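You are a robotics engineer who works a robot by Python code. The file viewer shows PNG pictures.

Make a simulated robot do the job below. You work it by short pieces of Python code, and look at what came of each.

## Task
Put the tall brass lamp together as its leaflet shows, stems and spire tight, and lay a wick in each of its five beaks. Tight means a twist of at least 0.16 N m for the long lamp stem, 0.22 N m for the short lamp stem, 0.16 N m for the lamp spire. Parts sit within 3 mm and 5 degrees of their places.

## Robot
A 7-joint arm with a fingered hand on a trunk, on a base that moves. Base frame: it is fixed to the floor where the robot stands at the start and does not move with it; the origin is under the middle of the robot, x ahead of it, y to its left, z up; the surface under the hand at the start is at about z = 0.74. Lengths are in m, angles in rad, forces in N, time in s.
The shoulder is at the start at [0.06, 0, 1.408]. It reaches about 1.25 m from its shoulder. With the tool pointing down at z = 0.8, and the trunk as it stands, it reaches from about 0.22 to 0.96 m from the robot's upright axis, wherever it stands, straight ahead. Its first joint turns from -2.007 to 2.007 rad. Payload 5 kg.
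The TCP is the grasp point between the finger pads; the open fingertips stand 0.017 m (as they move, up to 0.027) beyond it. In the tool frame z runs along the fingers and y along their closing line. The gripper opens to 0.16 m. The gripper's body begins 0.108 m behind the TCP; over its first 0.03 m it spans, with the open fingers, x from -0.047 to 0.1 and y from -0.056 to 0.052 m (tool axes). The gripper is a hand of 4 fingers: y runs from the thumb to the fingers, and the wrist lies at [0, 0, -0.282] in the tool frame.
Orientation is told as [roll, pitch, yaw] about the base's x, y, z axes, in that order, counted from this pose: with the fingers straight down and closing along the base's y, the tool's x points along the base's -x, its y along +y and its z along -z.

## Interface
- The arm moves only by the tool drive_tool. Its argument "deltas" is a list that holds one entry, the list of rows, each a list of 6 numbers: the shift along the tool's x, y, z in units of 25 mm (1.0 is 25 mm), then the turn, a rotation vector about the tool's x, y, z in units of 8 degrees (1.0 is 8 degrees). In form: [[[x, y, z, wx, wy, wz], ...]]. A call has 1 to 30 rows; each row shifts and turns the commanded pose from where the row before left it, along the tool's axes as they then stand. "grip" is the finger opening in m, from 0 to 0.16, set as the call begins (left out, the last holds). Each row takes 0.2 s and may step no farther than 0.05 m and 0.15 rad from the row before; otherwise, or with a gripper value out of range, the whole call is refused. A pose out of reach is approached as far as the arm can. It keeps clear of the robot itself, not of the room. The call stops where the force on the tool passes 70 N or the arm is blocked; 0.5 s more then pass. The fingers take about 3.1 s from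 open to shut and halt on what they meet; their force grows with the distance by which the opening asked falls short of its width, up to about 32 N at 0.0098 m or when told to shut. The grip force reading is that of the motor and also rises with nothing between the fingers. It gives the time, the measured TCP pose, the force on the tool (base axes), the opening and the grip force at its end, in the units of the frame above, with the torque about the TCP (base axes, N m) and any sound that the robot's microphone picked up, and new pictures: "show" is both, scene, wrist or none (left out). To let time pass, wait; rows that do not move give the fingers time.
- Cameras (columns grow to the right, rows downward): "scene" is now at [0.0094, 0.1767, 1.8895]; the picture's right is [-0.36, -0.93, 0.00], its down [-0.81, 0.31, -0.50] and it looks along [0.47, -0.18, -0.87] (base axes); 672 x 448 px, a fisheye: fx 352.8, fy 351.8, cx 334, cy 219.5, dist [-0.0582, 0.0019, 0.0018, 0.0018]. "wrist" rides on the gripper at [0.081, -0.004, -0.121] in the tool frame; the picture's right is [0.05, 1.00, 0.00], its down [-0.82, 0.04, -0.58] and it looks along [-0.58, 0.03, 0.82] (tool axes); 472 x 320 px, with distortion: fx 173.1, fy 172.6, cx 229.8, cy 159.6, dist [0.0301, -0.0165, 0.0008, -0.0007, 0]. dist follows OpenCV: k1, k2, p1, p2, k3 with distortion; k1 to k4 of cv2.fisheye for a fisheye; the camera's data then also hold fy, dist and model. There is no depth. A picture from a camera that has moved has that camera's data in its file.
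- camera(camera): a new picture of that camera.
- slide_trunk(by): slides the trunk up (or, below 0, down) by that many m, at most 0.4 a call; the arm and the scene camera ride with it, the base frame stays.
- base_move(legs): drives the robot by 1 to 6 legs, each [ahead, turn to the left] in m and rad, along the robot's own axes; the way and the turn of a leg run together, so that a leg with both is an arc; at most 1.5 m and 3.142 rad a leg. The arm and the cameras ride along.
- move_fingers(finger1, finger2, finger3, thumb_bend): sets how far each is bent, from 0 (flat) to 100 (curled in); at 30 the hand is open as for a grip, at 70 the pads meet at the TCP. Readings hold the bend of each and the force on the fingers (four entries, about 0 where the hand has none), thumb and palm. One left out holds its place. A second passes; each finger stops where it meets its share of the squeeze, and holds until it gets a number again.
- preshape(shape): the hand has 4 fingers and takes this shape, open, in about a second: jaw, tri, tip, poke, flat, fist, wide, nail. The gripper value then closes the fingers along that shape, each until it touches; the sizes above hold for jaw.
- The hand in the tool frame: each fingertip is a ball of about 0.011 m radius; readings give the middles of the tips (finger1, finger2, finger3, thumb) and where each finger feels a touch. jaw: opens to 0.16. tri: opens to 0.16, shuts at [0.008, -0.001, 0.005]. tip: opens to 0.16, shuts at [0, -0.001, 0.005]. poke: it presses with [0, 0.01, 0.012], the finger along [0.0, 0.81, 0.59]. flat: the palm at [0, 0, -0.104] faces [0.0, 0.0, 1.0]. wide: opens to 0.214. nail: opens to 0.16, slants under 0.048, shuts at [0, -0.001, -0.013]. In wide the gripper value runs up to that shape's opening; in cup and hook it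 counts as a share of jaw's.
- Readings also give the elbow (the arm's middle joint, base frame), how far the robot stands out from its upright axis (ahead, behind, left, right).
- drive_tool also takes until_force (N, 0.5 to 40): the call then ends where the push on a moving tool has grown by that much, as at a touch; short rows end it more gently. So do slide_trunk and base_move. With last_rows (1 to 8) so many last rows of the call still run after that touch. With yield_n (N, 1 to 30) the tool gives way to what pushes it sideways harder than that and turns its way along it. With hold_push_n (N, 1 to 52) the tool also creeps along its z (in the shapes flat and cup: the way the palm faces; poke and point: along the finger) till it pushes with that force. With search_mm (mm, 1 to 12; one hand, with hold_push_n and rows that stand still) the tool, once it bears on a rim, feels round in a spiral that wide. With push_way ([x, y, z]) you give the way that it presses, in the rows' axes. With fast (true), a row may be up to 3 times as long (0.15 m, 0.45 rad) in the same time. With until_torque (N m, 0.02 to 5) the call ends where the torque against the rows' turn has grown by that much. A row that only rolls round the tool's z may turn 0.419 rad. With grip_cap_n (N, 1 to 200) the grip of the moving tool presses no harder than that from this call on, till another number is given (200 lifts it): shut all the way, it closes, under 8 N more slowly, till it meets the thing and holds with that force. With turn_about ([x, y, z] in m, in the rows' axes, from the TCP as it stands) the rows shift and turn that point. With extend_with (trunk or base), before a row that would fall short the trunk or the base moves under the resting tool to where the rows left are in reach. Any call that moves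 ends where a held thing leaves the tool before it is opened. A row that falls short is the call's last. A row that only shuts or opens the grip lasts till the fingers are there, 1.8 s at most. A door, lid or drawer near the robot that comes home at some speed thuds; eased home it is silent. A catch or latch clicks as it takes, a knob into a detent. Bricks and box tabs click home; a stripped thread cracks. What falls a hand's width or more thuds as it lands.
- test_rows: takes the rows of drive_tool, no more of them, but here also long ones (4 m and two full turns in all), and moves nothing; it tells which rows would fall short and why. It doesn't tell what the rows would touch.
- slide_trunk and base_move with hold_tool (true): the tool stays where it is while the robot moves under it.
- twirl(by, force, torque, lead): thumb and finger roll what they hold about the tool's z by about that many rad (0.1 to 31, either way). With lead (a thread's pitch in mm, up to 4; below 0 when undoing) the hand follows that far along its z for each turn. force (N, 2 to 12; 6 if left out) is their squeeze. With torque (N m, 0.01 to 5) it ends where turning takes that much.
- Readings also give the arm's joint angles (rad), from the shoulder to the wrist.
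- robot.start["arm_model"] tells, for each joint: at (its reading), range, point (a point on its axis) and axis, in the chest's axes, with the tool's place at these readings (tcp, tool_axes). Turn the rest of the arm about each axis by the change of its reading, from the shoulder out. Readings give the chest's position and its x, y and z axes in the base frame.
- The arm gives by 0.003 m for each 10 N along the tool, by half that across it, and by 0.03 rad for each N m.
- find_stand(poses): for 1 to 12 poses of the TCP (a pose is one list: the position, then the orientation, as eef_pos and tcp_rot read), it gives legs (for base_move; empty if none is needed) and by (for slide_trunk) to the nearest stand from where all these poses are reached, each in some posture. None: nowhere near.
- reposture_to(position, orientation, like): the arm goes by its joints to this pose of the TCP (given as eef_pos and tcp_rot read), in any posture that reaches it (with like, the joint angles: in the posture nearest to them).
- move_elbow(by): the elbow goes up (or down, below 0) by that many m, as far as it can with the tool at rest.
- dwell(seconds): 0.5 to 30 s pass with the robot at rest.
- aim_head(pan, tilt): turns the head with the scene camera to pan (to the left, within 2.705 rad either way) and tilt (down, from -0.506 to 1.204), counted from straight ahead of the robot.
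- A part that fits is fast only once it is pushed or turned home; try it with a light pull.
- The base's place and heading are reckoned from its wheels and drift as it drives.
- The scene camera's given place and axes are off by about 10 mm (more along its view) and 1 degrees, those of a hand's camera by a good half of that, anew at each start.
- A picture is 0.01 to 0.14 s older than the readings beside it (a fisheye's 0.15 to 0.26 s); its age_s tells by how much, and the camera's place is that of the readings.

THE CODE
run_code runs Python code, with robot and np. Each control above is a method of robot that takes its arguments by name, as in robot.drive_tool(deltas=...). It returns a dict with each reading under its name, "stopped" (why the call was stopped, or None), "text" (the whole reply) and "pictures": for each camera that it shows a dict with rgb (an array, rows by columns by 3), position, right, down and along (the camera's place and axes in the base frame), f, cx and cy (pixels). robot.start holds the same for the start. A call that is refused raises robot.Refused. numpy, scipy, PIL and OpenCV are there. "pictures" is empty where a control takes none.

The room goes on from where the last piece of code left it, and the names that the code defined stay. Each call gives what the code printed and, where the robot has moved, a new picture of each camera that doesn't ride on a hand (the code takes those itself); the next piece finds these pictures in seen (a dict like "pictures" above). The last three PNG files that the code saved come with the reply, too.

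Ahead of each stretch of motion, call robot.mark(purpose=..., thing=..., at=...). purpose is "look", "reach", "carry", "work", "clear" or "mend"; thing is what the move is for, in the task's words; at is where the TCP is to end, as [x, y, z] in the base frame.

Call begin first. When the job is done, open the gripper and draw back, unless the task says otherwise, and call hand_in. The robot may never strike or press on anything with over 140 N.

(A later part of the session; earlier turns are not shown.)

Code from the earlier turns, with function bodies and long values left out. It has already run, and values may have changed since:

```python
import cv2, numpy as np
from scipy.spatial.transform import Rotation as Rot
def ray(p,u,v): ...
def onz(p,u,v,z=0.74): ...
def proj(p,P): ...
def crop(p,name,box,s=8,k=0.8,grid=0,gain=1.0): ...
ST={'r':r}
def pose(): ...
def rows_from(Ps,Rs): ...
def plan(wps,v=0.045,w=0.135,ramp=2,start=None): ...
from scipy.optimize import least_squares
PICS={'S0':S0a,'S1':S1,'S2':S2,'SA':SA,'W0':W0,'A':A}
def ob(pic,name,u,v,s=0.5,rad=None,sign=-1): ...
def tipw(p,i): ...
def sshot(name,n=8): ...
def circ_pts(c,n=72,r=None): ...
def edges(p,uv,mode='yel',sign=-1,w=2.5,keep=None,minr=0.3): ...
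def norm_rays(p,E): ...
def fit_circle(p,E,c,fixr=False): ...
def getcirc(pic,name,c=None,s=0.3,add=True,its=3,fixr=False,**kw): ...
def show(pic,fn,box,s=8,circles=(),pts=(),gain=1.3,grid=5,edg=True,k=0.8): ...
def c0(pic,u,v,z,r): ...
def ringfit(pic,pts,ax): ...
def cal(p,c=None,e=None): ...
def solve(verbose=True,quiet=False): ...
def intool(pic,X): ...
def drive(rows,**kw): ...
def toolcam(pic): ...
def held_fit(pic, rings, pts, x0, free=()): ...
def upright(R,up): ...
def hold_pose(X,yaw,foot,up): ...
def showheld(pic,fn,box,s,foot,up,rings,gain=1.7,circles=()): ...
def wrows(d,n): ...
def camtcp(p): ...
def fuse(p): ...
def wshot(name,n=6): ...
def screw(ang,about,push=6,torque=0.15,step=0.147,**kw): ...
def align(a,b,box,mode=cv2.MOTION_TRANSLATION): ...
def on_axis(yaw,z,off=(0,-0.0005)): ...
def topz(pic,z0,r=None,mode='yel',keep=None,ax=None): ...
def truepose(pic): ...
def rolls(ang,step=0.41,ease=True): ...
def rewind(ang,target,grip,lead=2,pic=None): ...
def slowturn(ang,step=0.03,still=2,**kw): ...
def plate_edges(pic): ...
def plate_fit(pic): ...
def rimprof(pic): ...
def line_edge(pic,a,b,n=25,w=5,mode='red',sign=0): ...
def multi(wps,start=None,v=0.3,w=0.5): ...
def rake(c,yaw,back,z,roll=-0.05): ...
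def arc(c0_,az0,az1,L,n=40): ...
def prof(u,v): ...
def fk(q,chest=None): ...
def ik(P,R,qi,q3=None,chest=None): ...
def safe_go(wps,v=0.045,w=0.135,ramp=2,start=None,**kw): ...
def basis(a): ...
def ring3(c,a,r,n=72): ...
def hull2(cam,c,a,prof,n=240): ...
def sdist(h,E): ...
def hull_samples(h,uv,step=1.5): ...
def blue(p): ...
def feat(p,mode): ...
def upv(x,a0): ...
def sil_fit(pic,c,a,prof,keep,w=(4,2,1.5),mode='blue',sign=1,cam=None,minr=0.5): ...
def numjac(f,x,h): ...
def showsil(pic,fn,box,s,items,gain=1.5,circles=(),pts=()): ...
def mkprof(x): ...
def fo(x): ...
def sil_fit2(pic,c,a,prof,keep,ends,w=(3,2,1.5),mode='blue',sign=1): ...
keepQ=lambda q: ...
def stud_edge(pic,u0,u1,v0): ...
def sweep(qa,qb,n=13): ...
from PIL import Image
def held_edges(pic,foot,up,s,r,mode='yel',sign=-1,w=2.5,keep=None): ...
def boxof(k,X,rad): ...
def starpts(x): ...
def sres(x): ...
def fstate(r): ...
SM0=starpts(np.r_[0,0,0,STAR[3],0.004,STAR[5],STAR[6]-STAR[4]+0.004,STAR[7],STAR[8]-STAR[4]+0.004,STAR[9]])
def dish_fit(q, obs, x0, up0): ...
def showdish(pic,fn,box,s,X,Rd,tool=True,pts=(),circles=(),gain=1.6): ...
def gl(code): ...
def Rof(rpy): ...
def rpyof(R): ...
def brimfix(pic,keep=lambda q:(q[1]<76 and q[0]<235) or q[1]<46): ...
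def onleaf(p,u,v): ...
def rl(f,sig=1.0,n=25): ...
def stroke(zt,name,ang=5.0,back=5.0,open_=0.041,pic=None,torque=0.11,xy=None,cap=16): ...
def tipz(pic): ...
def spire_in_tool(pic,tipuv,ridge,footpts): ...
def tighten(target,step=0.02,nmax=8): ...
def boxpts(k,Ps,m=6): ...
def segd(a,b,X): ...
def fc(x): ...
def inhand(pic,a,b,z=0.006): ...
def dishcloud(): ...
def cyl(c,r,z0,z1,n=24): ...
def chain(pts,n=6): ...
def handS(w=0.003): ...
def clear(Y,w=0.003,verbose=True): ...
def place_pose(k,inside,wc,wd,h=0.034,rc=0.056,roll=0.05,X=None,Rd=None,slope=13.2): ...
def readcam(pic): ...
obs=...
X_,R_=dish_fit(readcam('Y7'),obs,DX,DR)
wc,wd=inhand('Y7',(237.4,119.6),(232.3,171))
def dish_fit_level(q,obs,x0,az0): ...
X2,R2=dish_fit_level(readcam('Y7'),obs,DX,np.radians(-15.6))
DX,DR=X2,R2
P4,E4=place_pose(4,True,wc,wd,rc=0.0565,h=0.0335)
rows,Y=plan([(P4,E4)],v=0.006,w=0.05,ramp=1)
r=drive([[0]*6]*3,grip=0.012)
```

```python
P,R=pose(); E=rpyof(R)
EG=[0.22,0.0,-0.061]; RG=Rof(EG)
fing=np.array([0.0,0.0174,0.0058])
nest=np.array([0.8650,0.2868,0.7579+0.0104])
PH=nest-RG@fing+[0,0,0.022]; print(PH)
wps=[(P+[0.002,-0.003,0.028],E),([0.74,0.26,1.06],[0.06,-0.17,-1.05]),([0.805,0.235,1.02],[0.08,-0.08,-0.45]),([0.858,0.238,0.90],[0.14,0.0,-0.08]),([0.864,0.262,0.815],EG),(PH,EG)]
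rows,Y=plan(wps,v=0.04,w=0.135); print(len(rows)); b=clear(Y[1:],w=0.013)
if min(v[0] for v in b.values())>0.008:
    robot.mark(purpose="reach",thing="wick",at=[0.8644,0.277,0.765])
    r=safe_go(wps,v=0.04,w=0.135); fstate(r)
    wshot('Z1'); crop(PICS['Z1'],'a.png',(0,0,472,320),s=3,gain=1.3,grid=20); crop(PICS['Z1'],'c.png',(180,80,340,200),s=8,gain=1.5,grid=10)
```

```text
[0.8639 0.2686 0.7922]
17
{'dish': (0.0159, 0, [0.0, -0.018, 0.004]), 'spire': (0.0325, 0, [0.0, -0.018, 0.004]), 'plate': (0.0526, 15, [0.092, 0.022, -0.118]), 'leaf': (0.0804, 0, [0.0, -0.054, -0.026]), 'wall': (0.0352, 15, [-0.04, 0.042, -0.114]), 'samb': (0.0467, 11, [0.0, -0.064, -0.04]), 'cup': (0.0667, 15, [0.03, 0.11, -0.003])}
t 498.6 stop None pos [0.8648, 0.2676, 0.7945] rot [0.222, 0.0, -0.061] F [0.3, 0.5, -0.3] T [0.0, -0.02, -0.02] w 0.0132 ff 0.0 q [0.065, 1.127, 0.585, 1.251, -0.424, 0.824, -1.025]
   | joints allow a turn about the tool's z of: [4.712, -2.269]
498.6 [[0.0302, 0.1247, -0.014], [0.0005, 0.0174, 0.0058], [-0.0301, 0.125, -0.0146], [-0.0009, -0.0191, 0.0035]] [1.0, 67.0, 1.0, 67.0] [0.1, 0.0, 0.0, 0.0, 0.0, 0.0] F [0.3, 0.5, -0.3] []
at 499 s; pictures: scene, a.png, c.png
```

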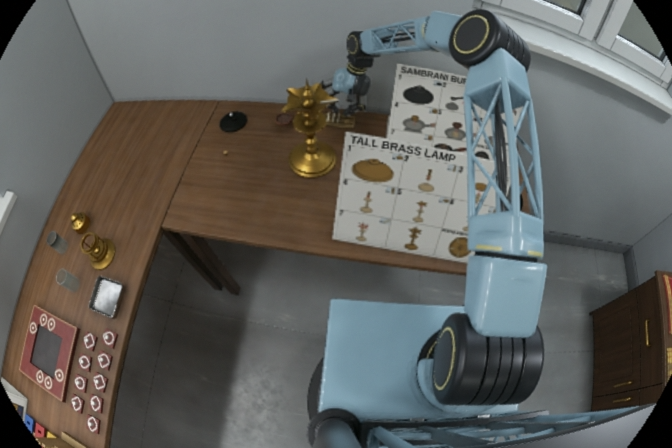

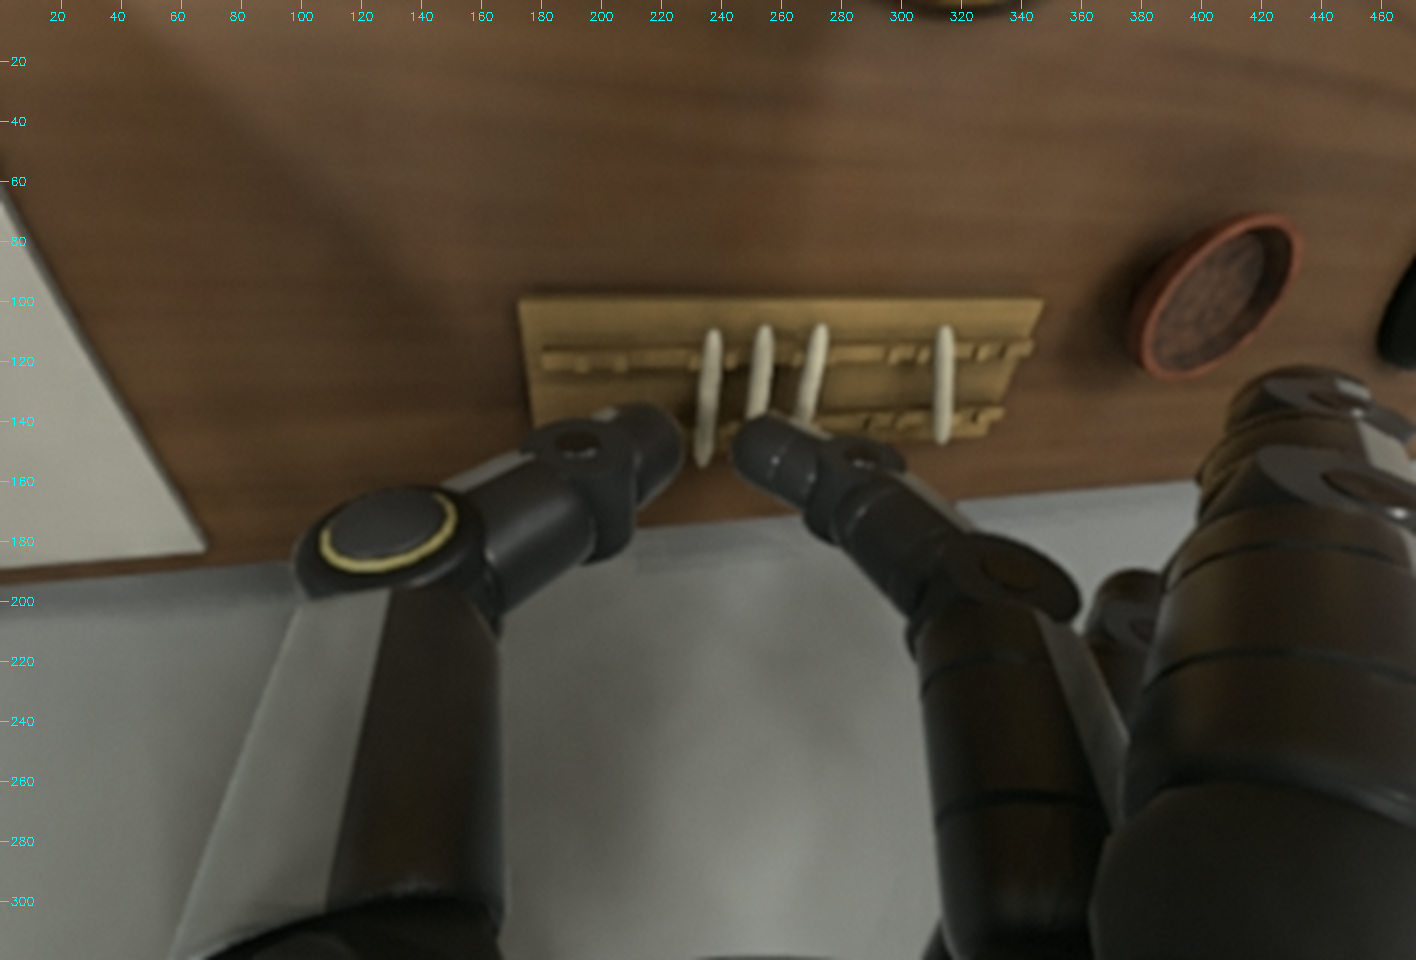

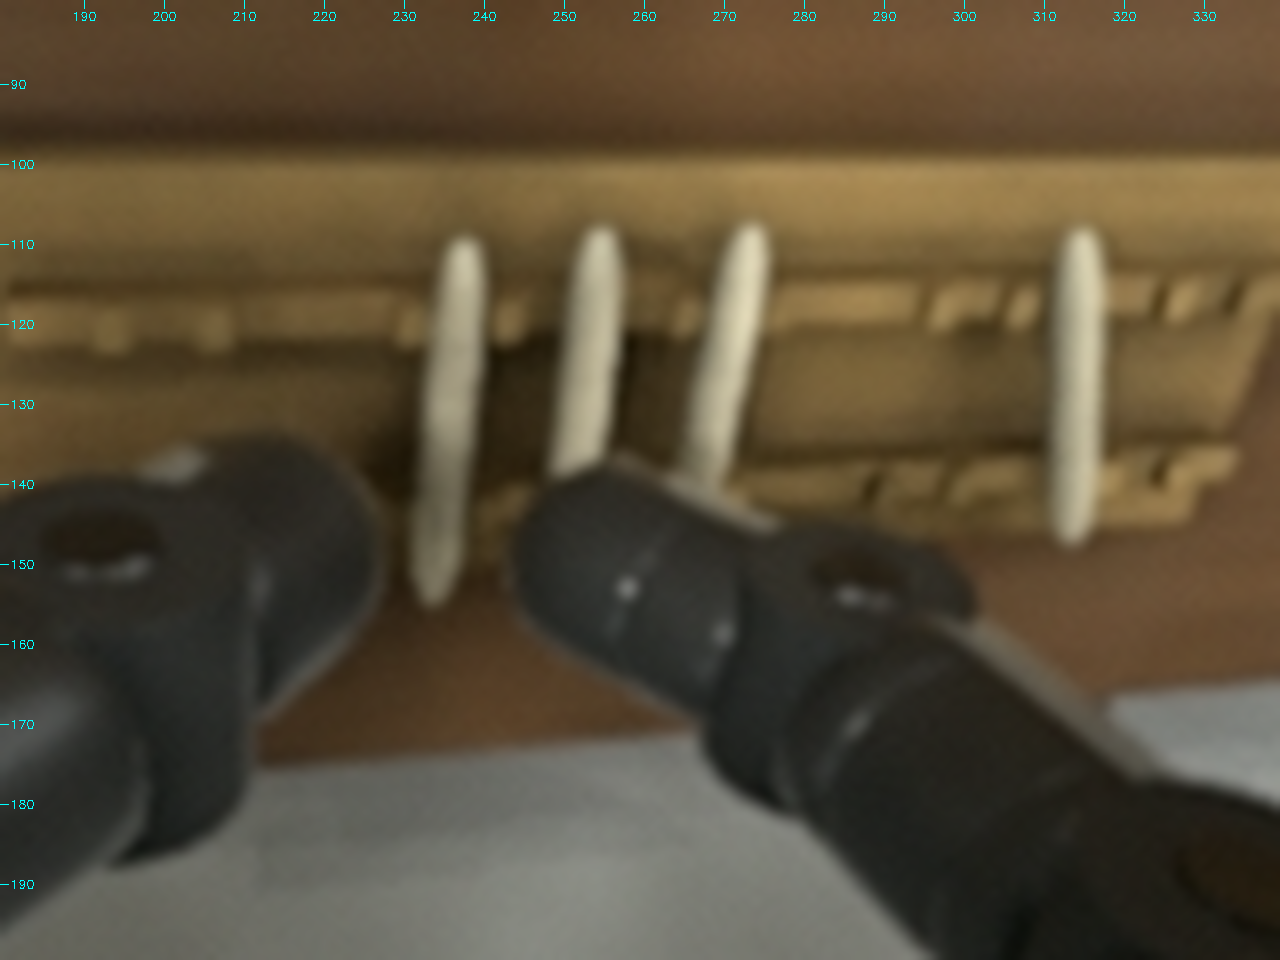

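```python
q=readcam('Z1'); zz=0.7579
for n,a,b in(('4',(237.6,109),(233.4,155)),('3',(254.7,107.7),(252.2,135)),('2',(273.7,107.3),(268,138)),('1',(314.8,107.8),(313.3,147.7))):
    A=onz(q,*a,zz);B=onz(q,*b,zz); d=(B-A)/np.linalg.norm(B-A); print(n,A.round(4),B.round(4),np.linalg.norm(B-A).round(4),'c',(A+d*0.025).round(4),np.degrees(np.arctan2(d[1],d[0])).round(1))
for u,v in((220,116),(220,122),(286,115),(286,120.5),(283,137.3),(283,141.5),(310,136),(320,140)): print(u,v,onz(q,u,v,0.7545).round(4))
for u,v in((193.5,122),(206.3,121.5),(230.5,121),(243,120.5),(264.5,120),(297.5,119),(307,118.5)): print('peg',onz(q,u,v,0.759).round(4))
qt=toolcam('Z1')
def ballfit(qt,pts,c0,r0):
    D=np.array([ray(qt,*p) for p in pts]); o=qt['position']
    f=lambda x:np.linalg.norm(np.cross(D,np.array([c0[0],x[0],x[1]])-o),axis=1)-x[2]
    s=least_squares(f,[c0[1],c0[2],r0]); return s.x.round(4),np.abs(s.fun).max().round(4)
print('finger',ballfit(qt,[(243.2,150),(244.3,145),(247.5,140.5),(252,138),(245,156.5),(248,159.8)],[0,0.017,0.006],0.01))
print('thumb',ballfit(qt,[(227.4,149),(226.3,143),(223,137.5),(217.5,134.2),(226,155),(222.5,160)],[0,-0.019,0.004],0.011))
print('nail',[ (lambda d:(qt['position']+d*(0.006-qt['position'][0])/d[0]).round(4))(ray(qt,*p)) for p in((256.5,136.5),(264,139.5),(276,145))])
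```

```text
4 [0.8414 0.2787 0.7579] [0.891  0.2756 0.7579] 0.0497 c [0.8664 0.2772 0.7579] -3.6
3 [0.8414 0.2949 0.7579] [0.8693 0.2948 0.7579] 0.0279 c [0.8664 0.2948 0.7579] -0.2
2 [0.8423 0.3136 0.7579] [0.8747 0.3125 0.7579] 0.0324 c [0.8673 0.3128 0.7579] -1.9
1 [0.846  0.3576 0.7579] [0.8941 0.3713 0.7579] 0.05 c [0.8701 0.3645 0.7579] 15.9
220 116 [0.848  0.2631 0.7545]
220 122 [0.8539 0.2629 0.7545]
286 115 [0.8524 0.3299 0.7545]
286 120.5 [0.8584 0.3312 0.7545]
283 137.3 [0.8778 0.3317 0.7545]
283 141.5 [0.8832 0.3328 0.7545]
310 136 [0.8799 0.3649 0.7545]
320 140 [0.8868 0.3799 0.7545]
peg [0.8499 0.2386 0.759 ]
peg [0.8504 0.2498 0.759 ]
peg [0.8518 0.272  0.759 ]
peg [0.8523 0.284  0.759 ]
peg [0.8537 0.3055 0.759 ]
peg [0.8558 0.3408 0.759 ]
peg [0.8562 0.3514 0.759 ]
finger (array([0.0175, 0.0052, 0.0104]), np.float64(0.0))
thumb (array([-0.0186,  0.0033,  0.0126]), np.float64(0.0002))
nail [array([0.006 , 0.0187, 0.0179]), array([0.006 , 0.0245, 0.0131]), array([0.006 , 0.0329, 0.0048])]
at 499 s; pictures: none, as the robot has not moved
```

```python
EG=[0.17,0.0,-0.061]; RG=Rof(EG); fing=np.array([0.0003,0.0145,0.006])
T=lambda c:np.array(c)-RG@fing
robot.mark(purpose="reach",thing="wick",at=list(map(float,T([0.8652,0.2900,0.7655]))))
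rows,Y=plan([(T([0.8650,0.2862,0.7745]),EG)],v=0.007,w=0.05,ramp=1)
r=drive(rows,grip=0.008,until_force=2.5); fstate(r)
P,R=pose(); print('finger',P+R@np.array(r['fingertips'][1]),'thumb',P+R@np.array(r['fingertips'][3]))
wshot('Z2'); crop(PICS['Z2'],'c.png',(180,90,340,200),s=8,gain=1.5,grid=10)
```

```text
t 499.9 stop None pos [0.8633, 0.2726, 0.7765] rot [0.167, 0.0, -0.059] F [-0.2, -0.1, -0.4] T [-0.05, -0.02, -0.02] w 0.0072 ff 0.0 q [0.017, 1.143, 0.543, 1.227, -0.449, 0.838, -0.991]
   | joints allow a turn about the tool's z of: [4.712, -2.269]
499.9 [[0.0304, 0.1253, -0.015], [0.0001, 0.014, 0.0068], [-0.0301, 0.125, -0.0146], [-0.0006, -0.0165, 0.0046]] [1.0, 68.0, 1.0, 68.0] [0.0, 0.0, 0.0, 0.1, 0.0, 0.0] F [-0.2, -0.1, -0.4] []
finger [0.8641 0.2875 0.7721] thumb [0.863  0.2571 0.7692]
at 500 s; pictures: scene, c.png
```

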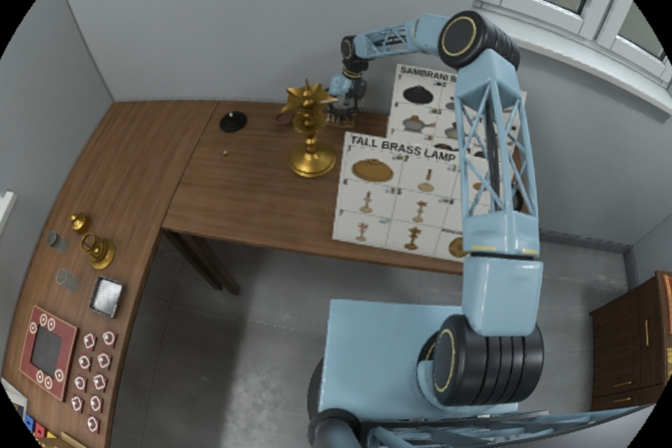

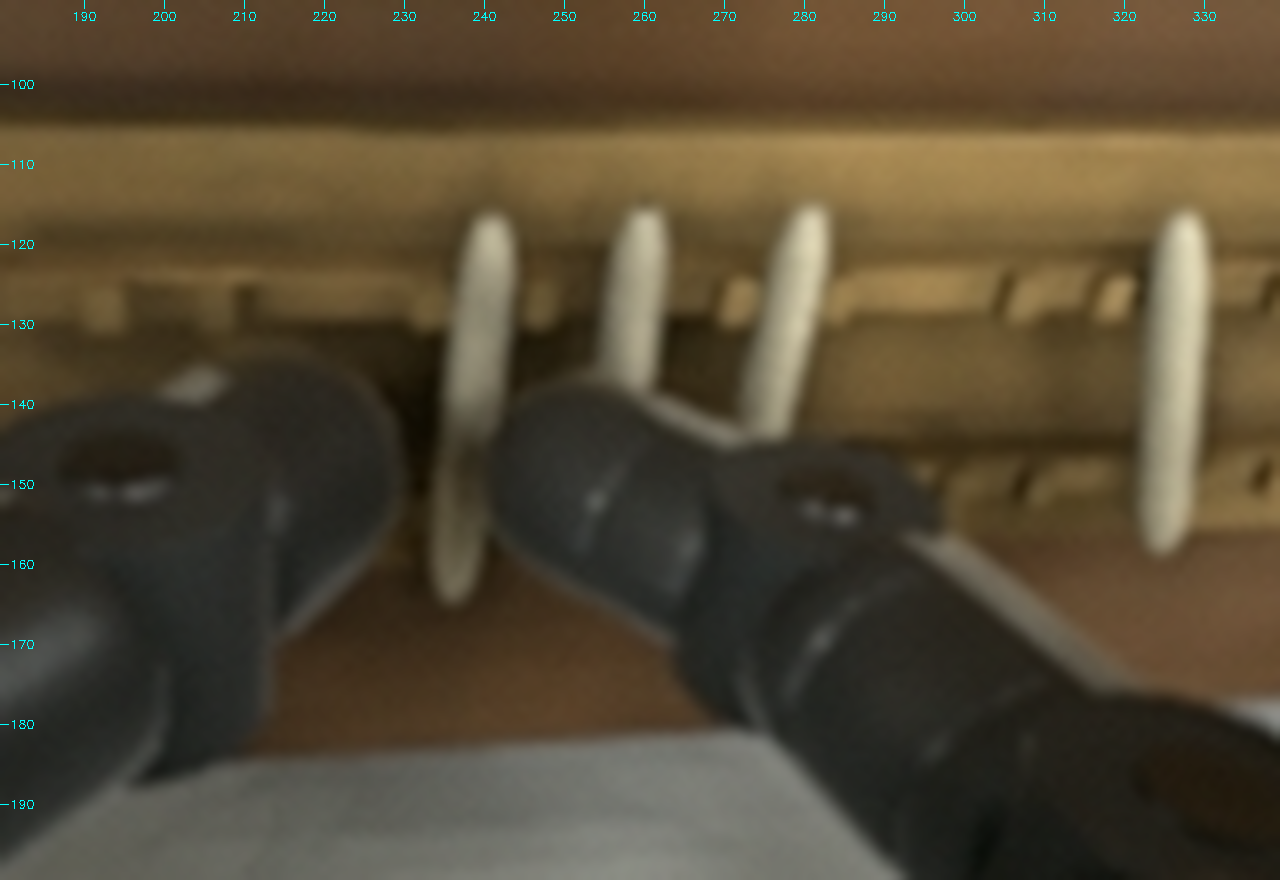

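```python
def wk(pic,L,zz=0.7579):
    q=readcam(pic)
    for n,a,b in L:
        A=onz(q,*a,zz);B=onz(q,*b,zz); d=(B-A)/np.linalg.norm(B-A); print(n,A.round(4),B.round(4),np.linalg.norm(B-A).round(4),'c',(A+d*0.025).round(4),np.degrees(np.arctan2(d[1],d[0])).round(1))
wk('Z2',(('4',(241.1,116),(235.9,165.2)),('3',(260.4,115),(257.7,137)),('2',(281.2,114.7),(275.2,143)),('1',(327.8,115.7),(324.6,158.8))))
q=readcam('Z2')
for u,v in((220,123.5),(220,129.8),(295,123),(295,128.7),(302,145.5),(315,145),(315,150.5)): print(u,v,onz(q,u,v,0.7545).round(4))
for u,v in((192.5,128.7),(206.5,128.5),(233,128),(247,128),(271.5,127)): print('peg',onz(q,u,v,0.759).round(4))
def tipsw(r=None):
    r=ST['r'] if r is None else r; P,R=np.array(r['eef_pos']),Rof(r['tcp_rot']); print('finger',(P+R@np.array(r['fingertips'][1])).round(4),'thumb',(P+R@np.array(r['fingertips'][3])).round(4))
```

```text
4 [0.8411 0.2798 0.7579] [0.8914 0.2767 0.7579] 0.0504 c [0.866  0.2783 0.7579] -3.5
3 [0.8412 0.2961 0.7579] [0.8617 0.2959 0.7579] 0.0205 c [0.8662 0.2959 0.7579] -0.6
2 [0.842  0.3144 0.7579] [0.8694 0.3137 0.7579] 0.0274 c [0.867  0.3137 0.7579] -1.6
1 [0.8456 0.3584 0.7579] [0.8939 0.3723 0.7579] 0.0503 c [0.8696 0.3653 0.7579] 16.0
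220 123.5 [0.848  0.2627 0.7545]
220 129.8 [0.8538 0.2625 0.7545]
295 123 [0.8521 0.3309 0.7545]
295 128.7 [0.8578 0.3322 0.7545]
302 145.5 [0.877  0.3442 0.7545]
315 145 [0.8777 0.3584 0.7545]
315 150.5 [0.8845 0.3605 0.7545]
peg [0.8491 0.2398 0.759 ]
peg [0.8497 0.251  0.759 ]
peg [0.8508 0.273  0.759 ]
peg [0.8516 0.2851 0.759 ]
peg [0.8522 0.307  0.759 ]
at 500 s; pictures: none, as the robot has not moved
```

```python
rows=wrows([0.0002,0.0005,-0.003],2)+wrows([0.0003,0.0045,-0.002],3)
r=drive(rows,until_force=3.0); fstate(r); tipsw()
wshot('Z3'); crop(PICS['Z3'],'c.png',(180,90,340,200),s=8,gain=1.5,grid=10)
```

```text
t 501.4 stop None pos [0.8643, 0.2765, 0.7719] rot [0.167, 0.0, -0.059] F [-0.2, -1.4, 1.5] T [0.03, -0.02, 0.02] w 0.0086 ff 0.1 q [0.009, 1.154, 0.541, 1.215, -0.449, 0.836, -0.988]
   | touch: [-, [0.0001, 0.0168, 0.0157], -, -]
   | joints allow a turn about the tool's z of: [4.712, -2.269]
501.4 [[0.0304, 0.1253, -0.015], [0.0005, 0.0127, 0.0059], [-0.0301, 0.125, -0.0146], [-0.0006, -0.0165, 0.0046]] [1.0, 69.0, 1.0, 68.0] [0.0, 2.9, 0.0, 0.1, 0.0, 0.0] F [-0.2, -1.4, 1.5] ['touch: [-, [0.0001, 0.0168, 0.0157], -, -]']
finger [0.8646 0.29   0.7682] thumb [0.864  0.261  0.7646]
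at 501 s; pictures: scene, c.png
```

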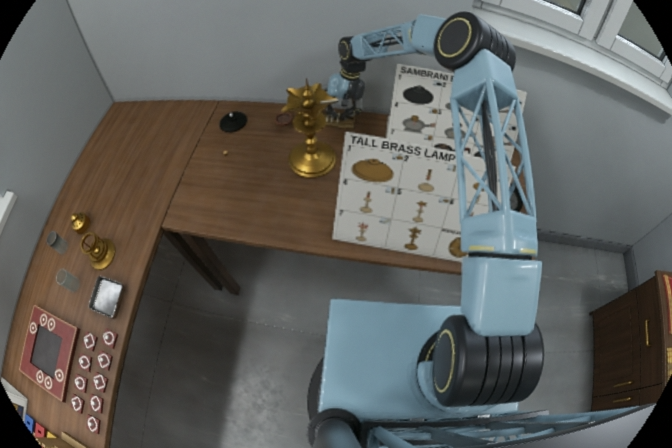

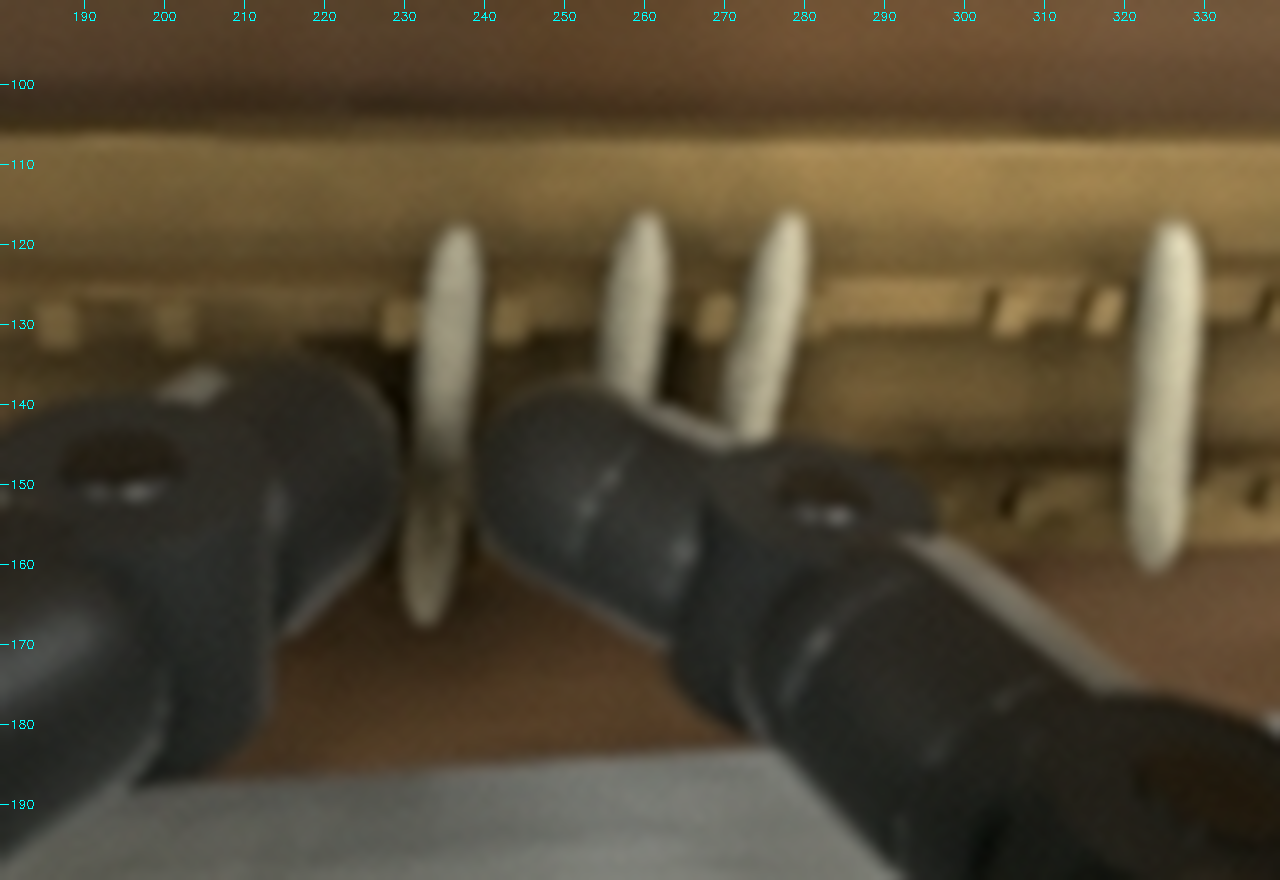

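```python
robot.mark(purpose="work",thing="wick",at=[0.8645,0.280,0.773])
rows=wrows([0.0002,0.0033,0.0008],3)
r=drive(rows,grip=0.015); fstate(r); tipsw()
wshot('Z4'); crop(PICS['Z4'],'c.png',(180,90,340,200),s=8,gain=1.5,grid=10)
```

```text
t 502.5 stop None pos [0.864, 0.2813, 0.7737] rot [0.167, 0.0, -0.059] F [0.8, -0.9, 2.5] T [0.01, -0.03, -0.03] w 0.0152 ff 0.0 q [0.003, 1.154, 0.541, 1.21, -0.449, 0.84, -0.984]
   | touch: [-, [0.0004, 0.0229, 0.0162], -, [0.0043, -0.0252, 0.0107]]
   | joints allow a turn about the tool's z of: [4.712, -2.269]
502.5 [[0.0304, 0.1253, -0.015], [-0.0005, 0.0193, 0.0057], [-0.0301, 0.125, -0.0146], [-0.0005, -0.0205, 0.0046]] [1.0, 66.0, 1.0, 66.0] [0.1, 1.2, 0.0, 0.0, 1.2, 0.0] F [0.8, -0.9, 2.5] ['touch: [-, [0.0004, 0.0229, 0.0162], -, [0.0043, -0.0252, 0.0107]]']
finger [0.8657 0.3012 0.7713] thumb [0.8634 0.2619 0.7658]
at 503 s; pictures: scene, c.png
```

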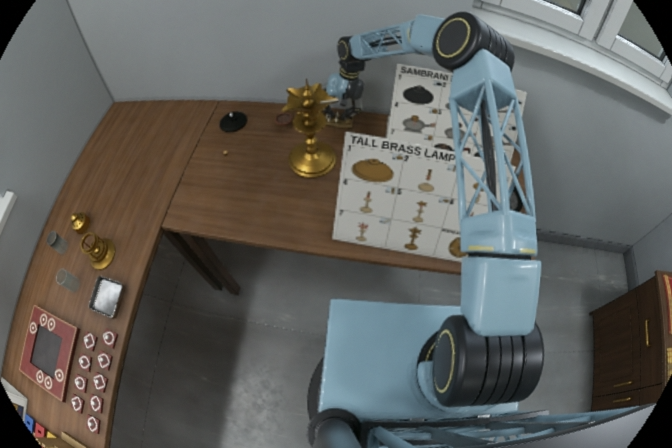

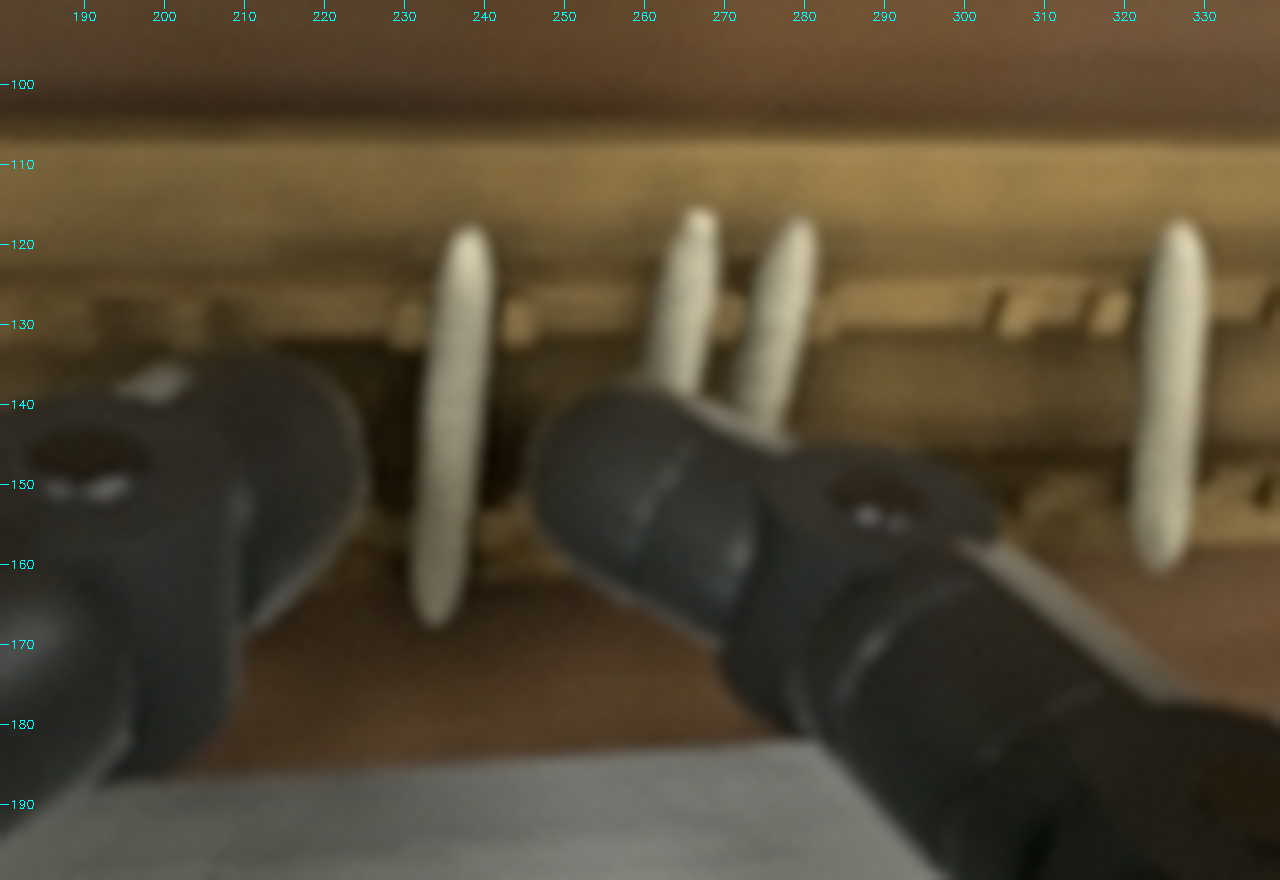

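```python
wk('Z4',(('4',(238.3,117.4),(233.6,168)),('3',(267.1,115.3),(263.4,137)),('2',(279.6,116.2),(274.2,143)),('1',(327.1,116.8),(324.2,161.2))))
q=readcam('Z4')
for u,v in((220,125),(220,131.5),(295,124.3),(295,130.3),(315,147),(315,152.5)): print(u,v,onz(q,u,v,0.7545).round(4))
for u,v in((230,130),(244.3,130)): print('peg',onz(q,u,v,0.759).round(4))
P,R=pose()
for t in([0.0004,0.0229,0.0162],[0.0043,-0.0252,0.0107]): print('touch',(P+R@np.array(t)).round(4))
a=crop(PICS['Z3'],'a.png',(0,0,472,220),s=3,gain=1.4,grid=20); b=crop(PICS['Z4'],'a.png',(0,0,472,220),s=3,gain=1.4,grid=20); Image.fromarray(np.vstack([a,b])).save('a.png')
```

```text
4 [0.8416 0.2864 0.7579] [0.8929 0.2835 0.7579] 0.0514 c [0.8665 0.285  0.7579] -3.2
3 [0.8412 0.3103 0.7579] [0.8611 0.3097 0.7579] 0.0199 c [0.8662 0.3095 0.7579] -2.0
2 [0.8426 0.3213 0.7579] [0.8681 0.3208 0.7579] 0.0255 c [0.8676 0.3208 0.7579] -1.2
1 [0.8458 0.3651 0.7579] [0.8952 0.3797 0.7579] 0.0515 c [0.8698 0.3722 0.7579] 16.4
220 125 [0.8487 0.2719 0.7545]
220 131.5 [0.8546 0.2717 0.7545]
295 124.3 [0.8525 0.3389 0.7545]
295 130.3 [0.8585 0.3403 0.7545]
315 147 [0.8786 0.3662 0.7545]
315 152.5 [0.8854 0.3684 0.7545]
peg [0.8516 0.2796 0.759 ]
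peg [0.8525 0.2917 0.759 ]
touch [0.8651 0.3066 0.7615]
touch [0.8583 0.2585 0.759 ]
at 503 s; pictures: a.png
```

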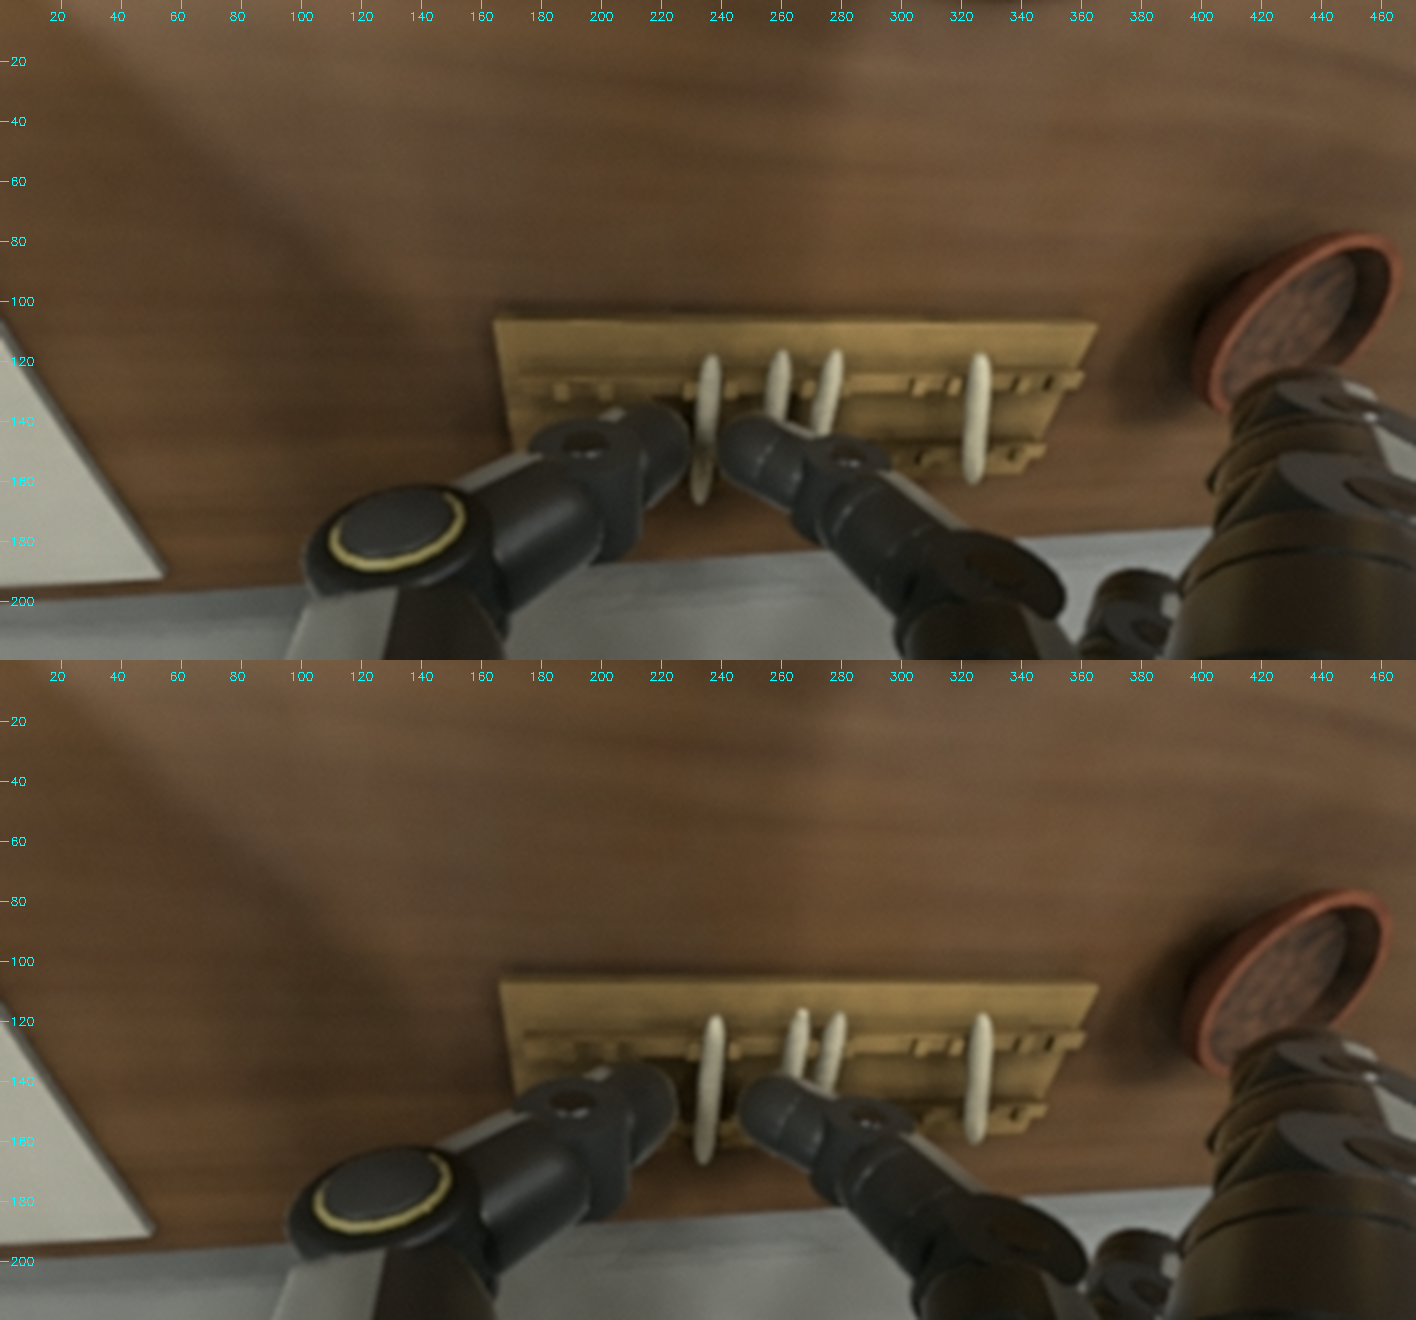

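```python
robot.mark(purpose="reach",thing="wick",at=[0.8645,0.2825,0.767])
rows=wrows([0.0004,0.001,0],2)+wrows([0,0,-0.009],6)
r=drive(rows,grip=0.007,until_force=3.0); fstate(r); tipsw()
wshot('Z5'); crop(PICS['Z5'],'c.png',(180,90,340,200),s=8,gain=1.5,grid=10)
```

```text
t 505.0 stop stopped in row 6: the force on the tool changed by as much as was asked; the commanded pose now lies on the row's line, as far along as the tool got pos [0.8647, 0.2824, 0.7697] rot [0.166, 0.0, -0.059] F [-1.1, -0.9, 0.2] T [-0.01, 0.0, -0.01] w 0.0064 ff 0.0 q [0.0, 1.159, 0.538, 1.206, -0.449, 0.84, -0.984]
   | joints allow a turn about the tool's z of: [4.712, -2.269]
   | stopped in row 6: the force on the tool changed by as much as was asked; the commanded pose now lies on the row's line, as far along as the tool got
505.0 [[0.0297, 0.1243, -0.0149], [0.0, 0.0139, 0.0058], [-0.0301, 0.125, -0.0146], [-0.0005, -0.0157, 0.0047]] [2.0, 68.0, 2.0, 69.0] [0.1, 0.0, 0.0, 0.0, 0.2, 0.0] F [-1.1, -0.9, 0.2] []
finger [0.8656 0.297  0.7663] thumb [0.8643 0.2677 0.7625]
at 505 s; pictures: scene, c.png
```

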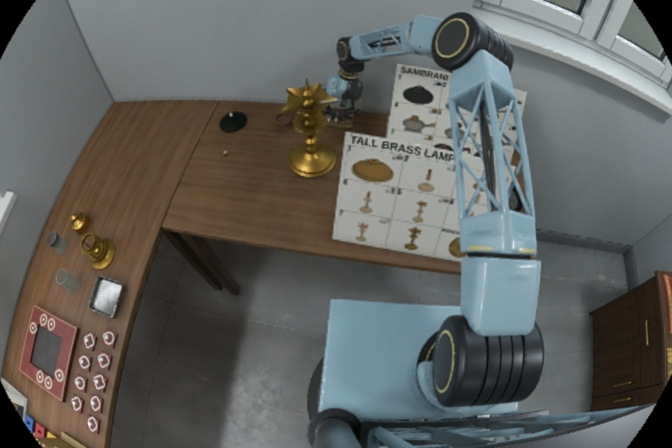

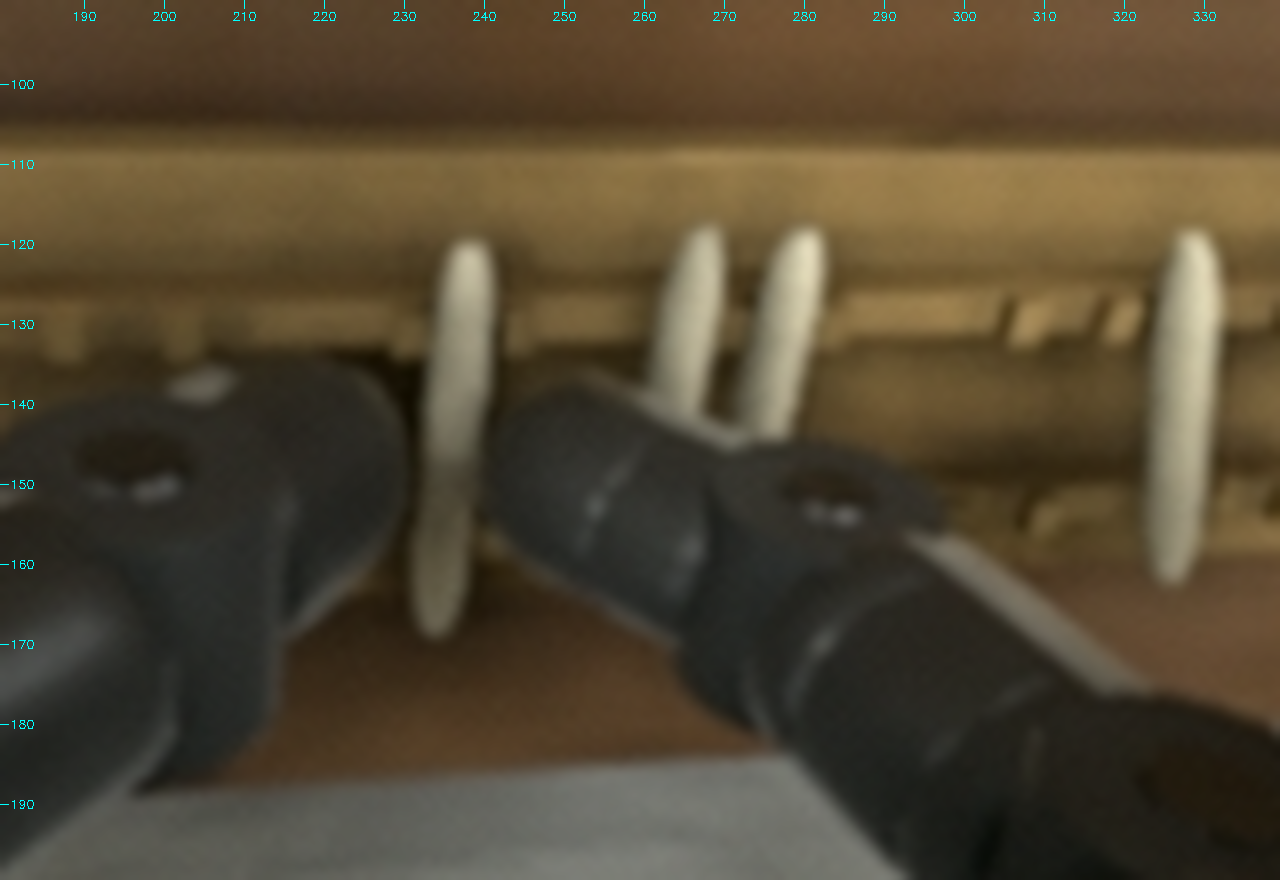

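```python
P,R=pose(); th=np.array([-0.0005,-0.0157,0.0047]); E2=[0.095,0,-0.059]
P2=P+R@th-Rof(E2)@th+[0,-0.0003,-0.0005]
rows,Y=plan([(P2,E2)],v=0.004,w=0.04,ramp=0); print(len(rows))
r=drive(rows+[[0]*6]*2,hold_push_n=2.5); fstate(r); tipsw()
wshot('Z6'); crop(PICS['Z6'],'b.png',(180,90,340,200),s=8,gain=1.5,grid=10)
r=drive([[0]*6]*7,grip=0.001,grip_cap_n=3,hold_push_n=2.5); fstate(r); tipsw()
wshot('Z7'); crop(PICS['Z7'],'c.png',(180,90,340,200),s=8,gain=1.5,grid=10)
```

```text
2
t 506.2 stop None pos [0.8653, 0.2819, 0.7687] rot [0.099, 0.0, -0.059] F [0.3, -0.8, 3.0] T [0.07, 0.02, -0.03] w 0.0072 ff 0.0 q [-0.049, 1.157, 0.496, 1.178, -0.473, 0.88, -0.946]
   | mean force: [-0.66, -0.37, 2.98]
   | touch: [-, [0.0001, 0.0186, 0.0098], -, [0.0004, -0.0184, 0.0159]]
   | joints allow a turn about the tool's z of: [4.712, -2.269]
506.2 [[0.0297, 0.1243, -0.0149], [0.0001, 0.0127, 0.0067], [-0.0301, 0.125, -0.0146], [-0.0001, -0.0177, 0.004]] [2.0, 69.0, 2.0, 68.0] [0.1, 4.1, 0.0, 0.1, 0.3, 0.0] F [0.3, -0.8, 3.0] ['mean force: [-0.66, -0.37, 2.98]', 'touch: [-, [0.0001, 0.0186, 0.0098], -, [0.0004, -0.0184, 0.0159]]']
finger [0.866  0.2952 0.7633] thumb [0.8644 0.2647 0.763 ]
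t 508.6 stop None pos [0.8657, 0.2816, 0.7686] rot [0.1, 0.0, -0.062] F [-0.5, -0.8, 3.7] T [0.05, -0.01, 0.04] w 0.0007 ff 3.1 q [-0.049, 1.157, 0.496, 1.176, -0.473, 0.88, -0.946]
   | mean force: [-0.28, 0.55, 2.78]
   | touch: [-, [-0.0002, 0.0084, 0.0084], -, [0.0, -0.0018, 0.0077]]
   | joints allow a turn about the tool's z of: [4.712, -2.269]
508.6 [[0.0297, 0.1111, -0.004], [-0.0005, 0.0125, 0.0063], [-0.0297, 0.1113, -0.0034], [-0.0003, -0.0115, 0.0037]] [14.0, 70.0, 14.0, 70.0] [0.1, 4.4, 0.1, 0.1, 2.5, 0.1] F [-0.5, -0.8, 3.7] ['mean force: [-0.28, 0.55, 2.78]', 'touch: [-, [-0.0002, 0.0084, 0.0084], -, [0.0, -0.0018, 0.0077]]']
finger [0.867  0.2946 0.7636] thumb [0.8653 0.2705 0.7638]
at 509 s; pictures: scene, b.png, c.png
```

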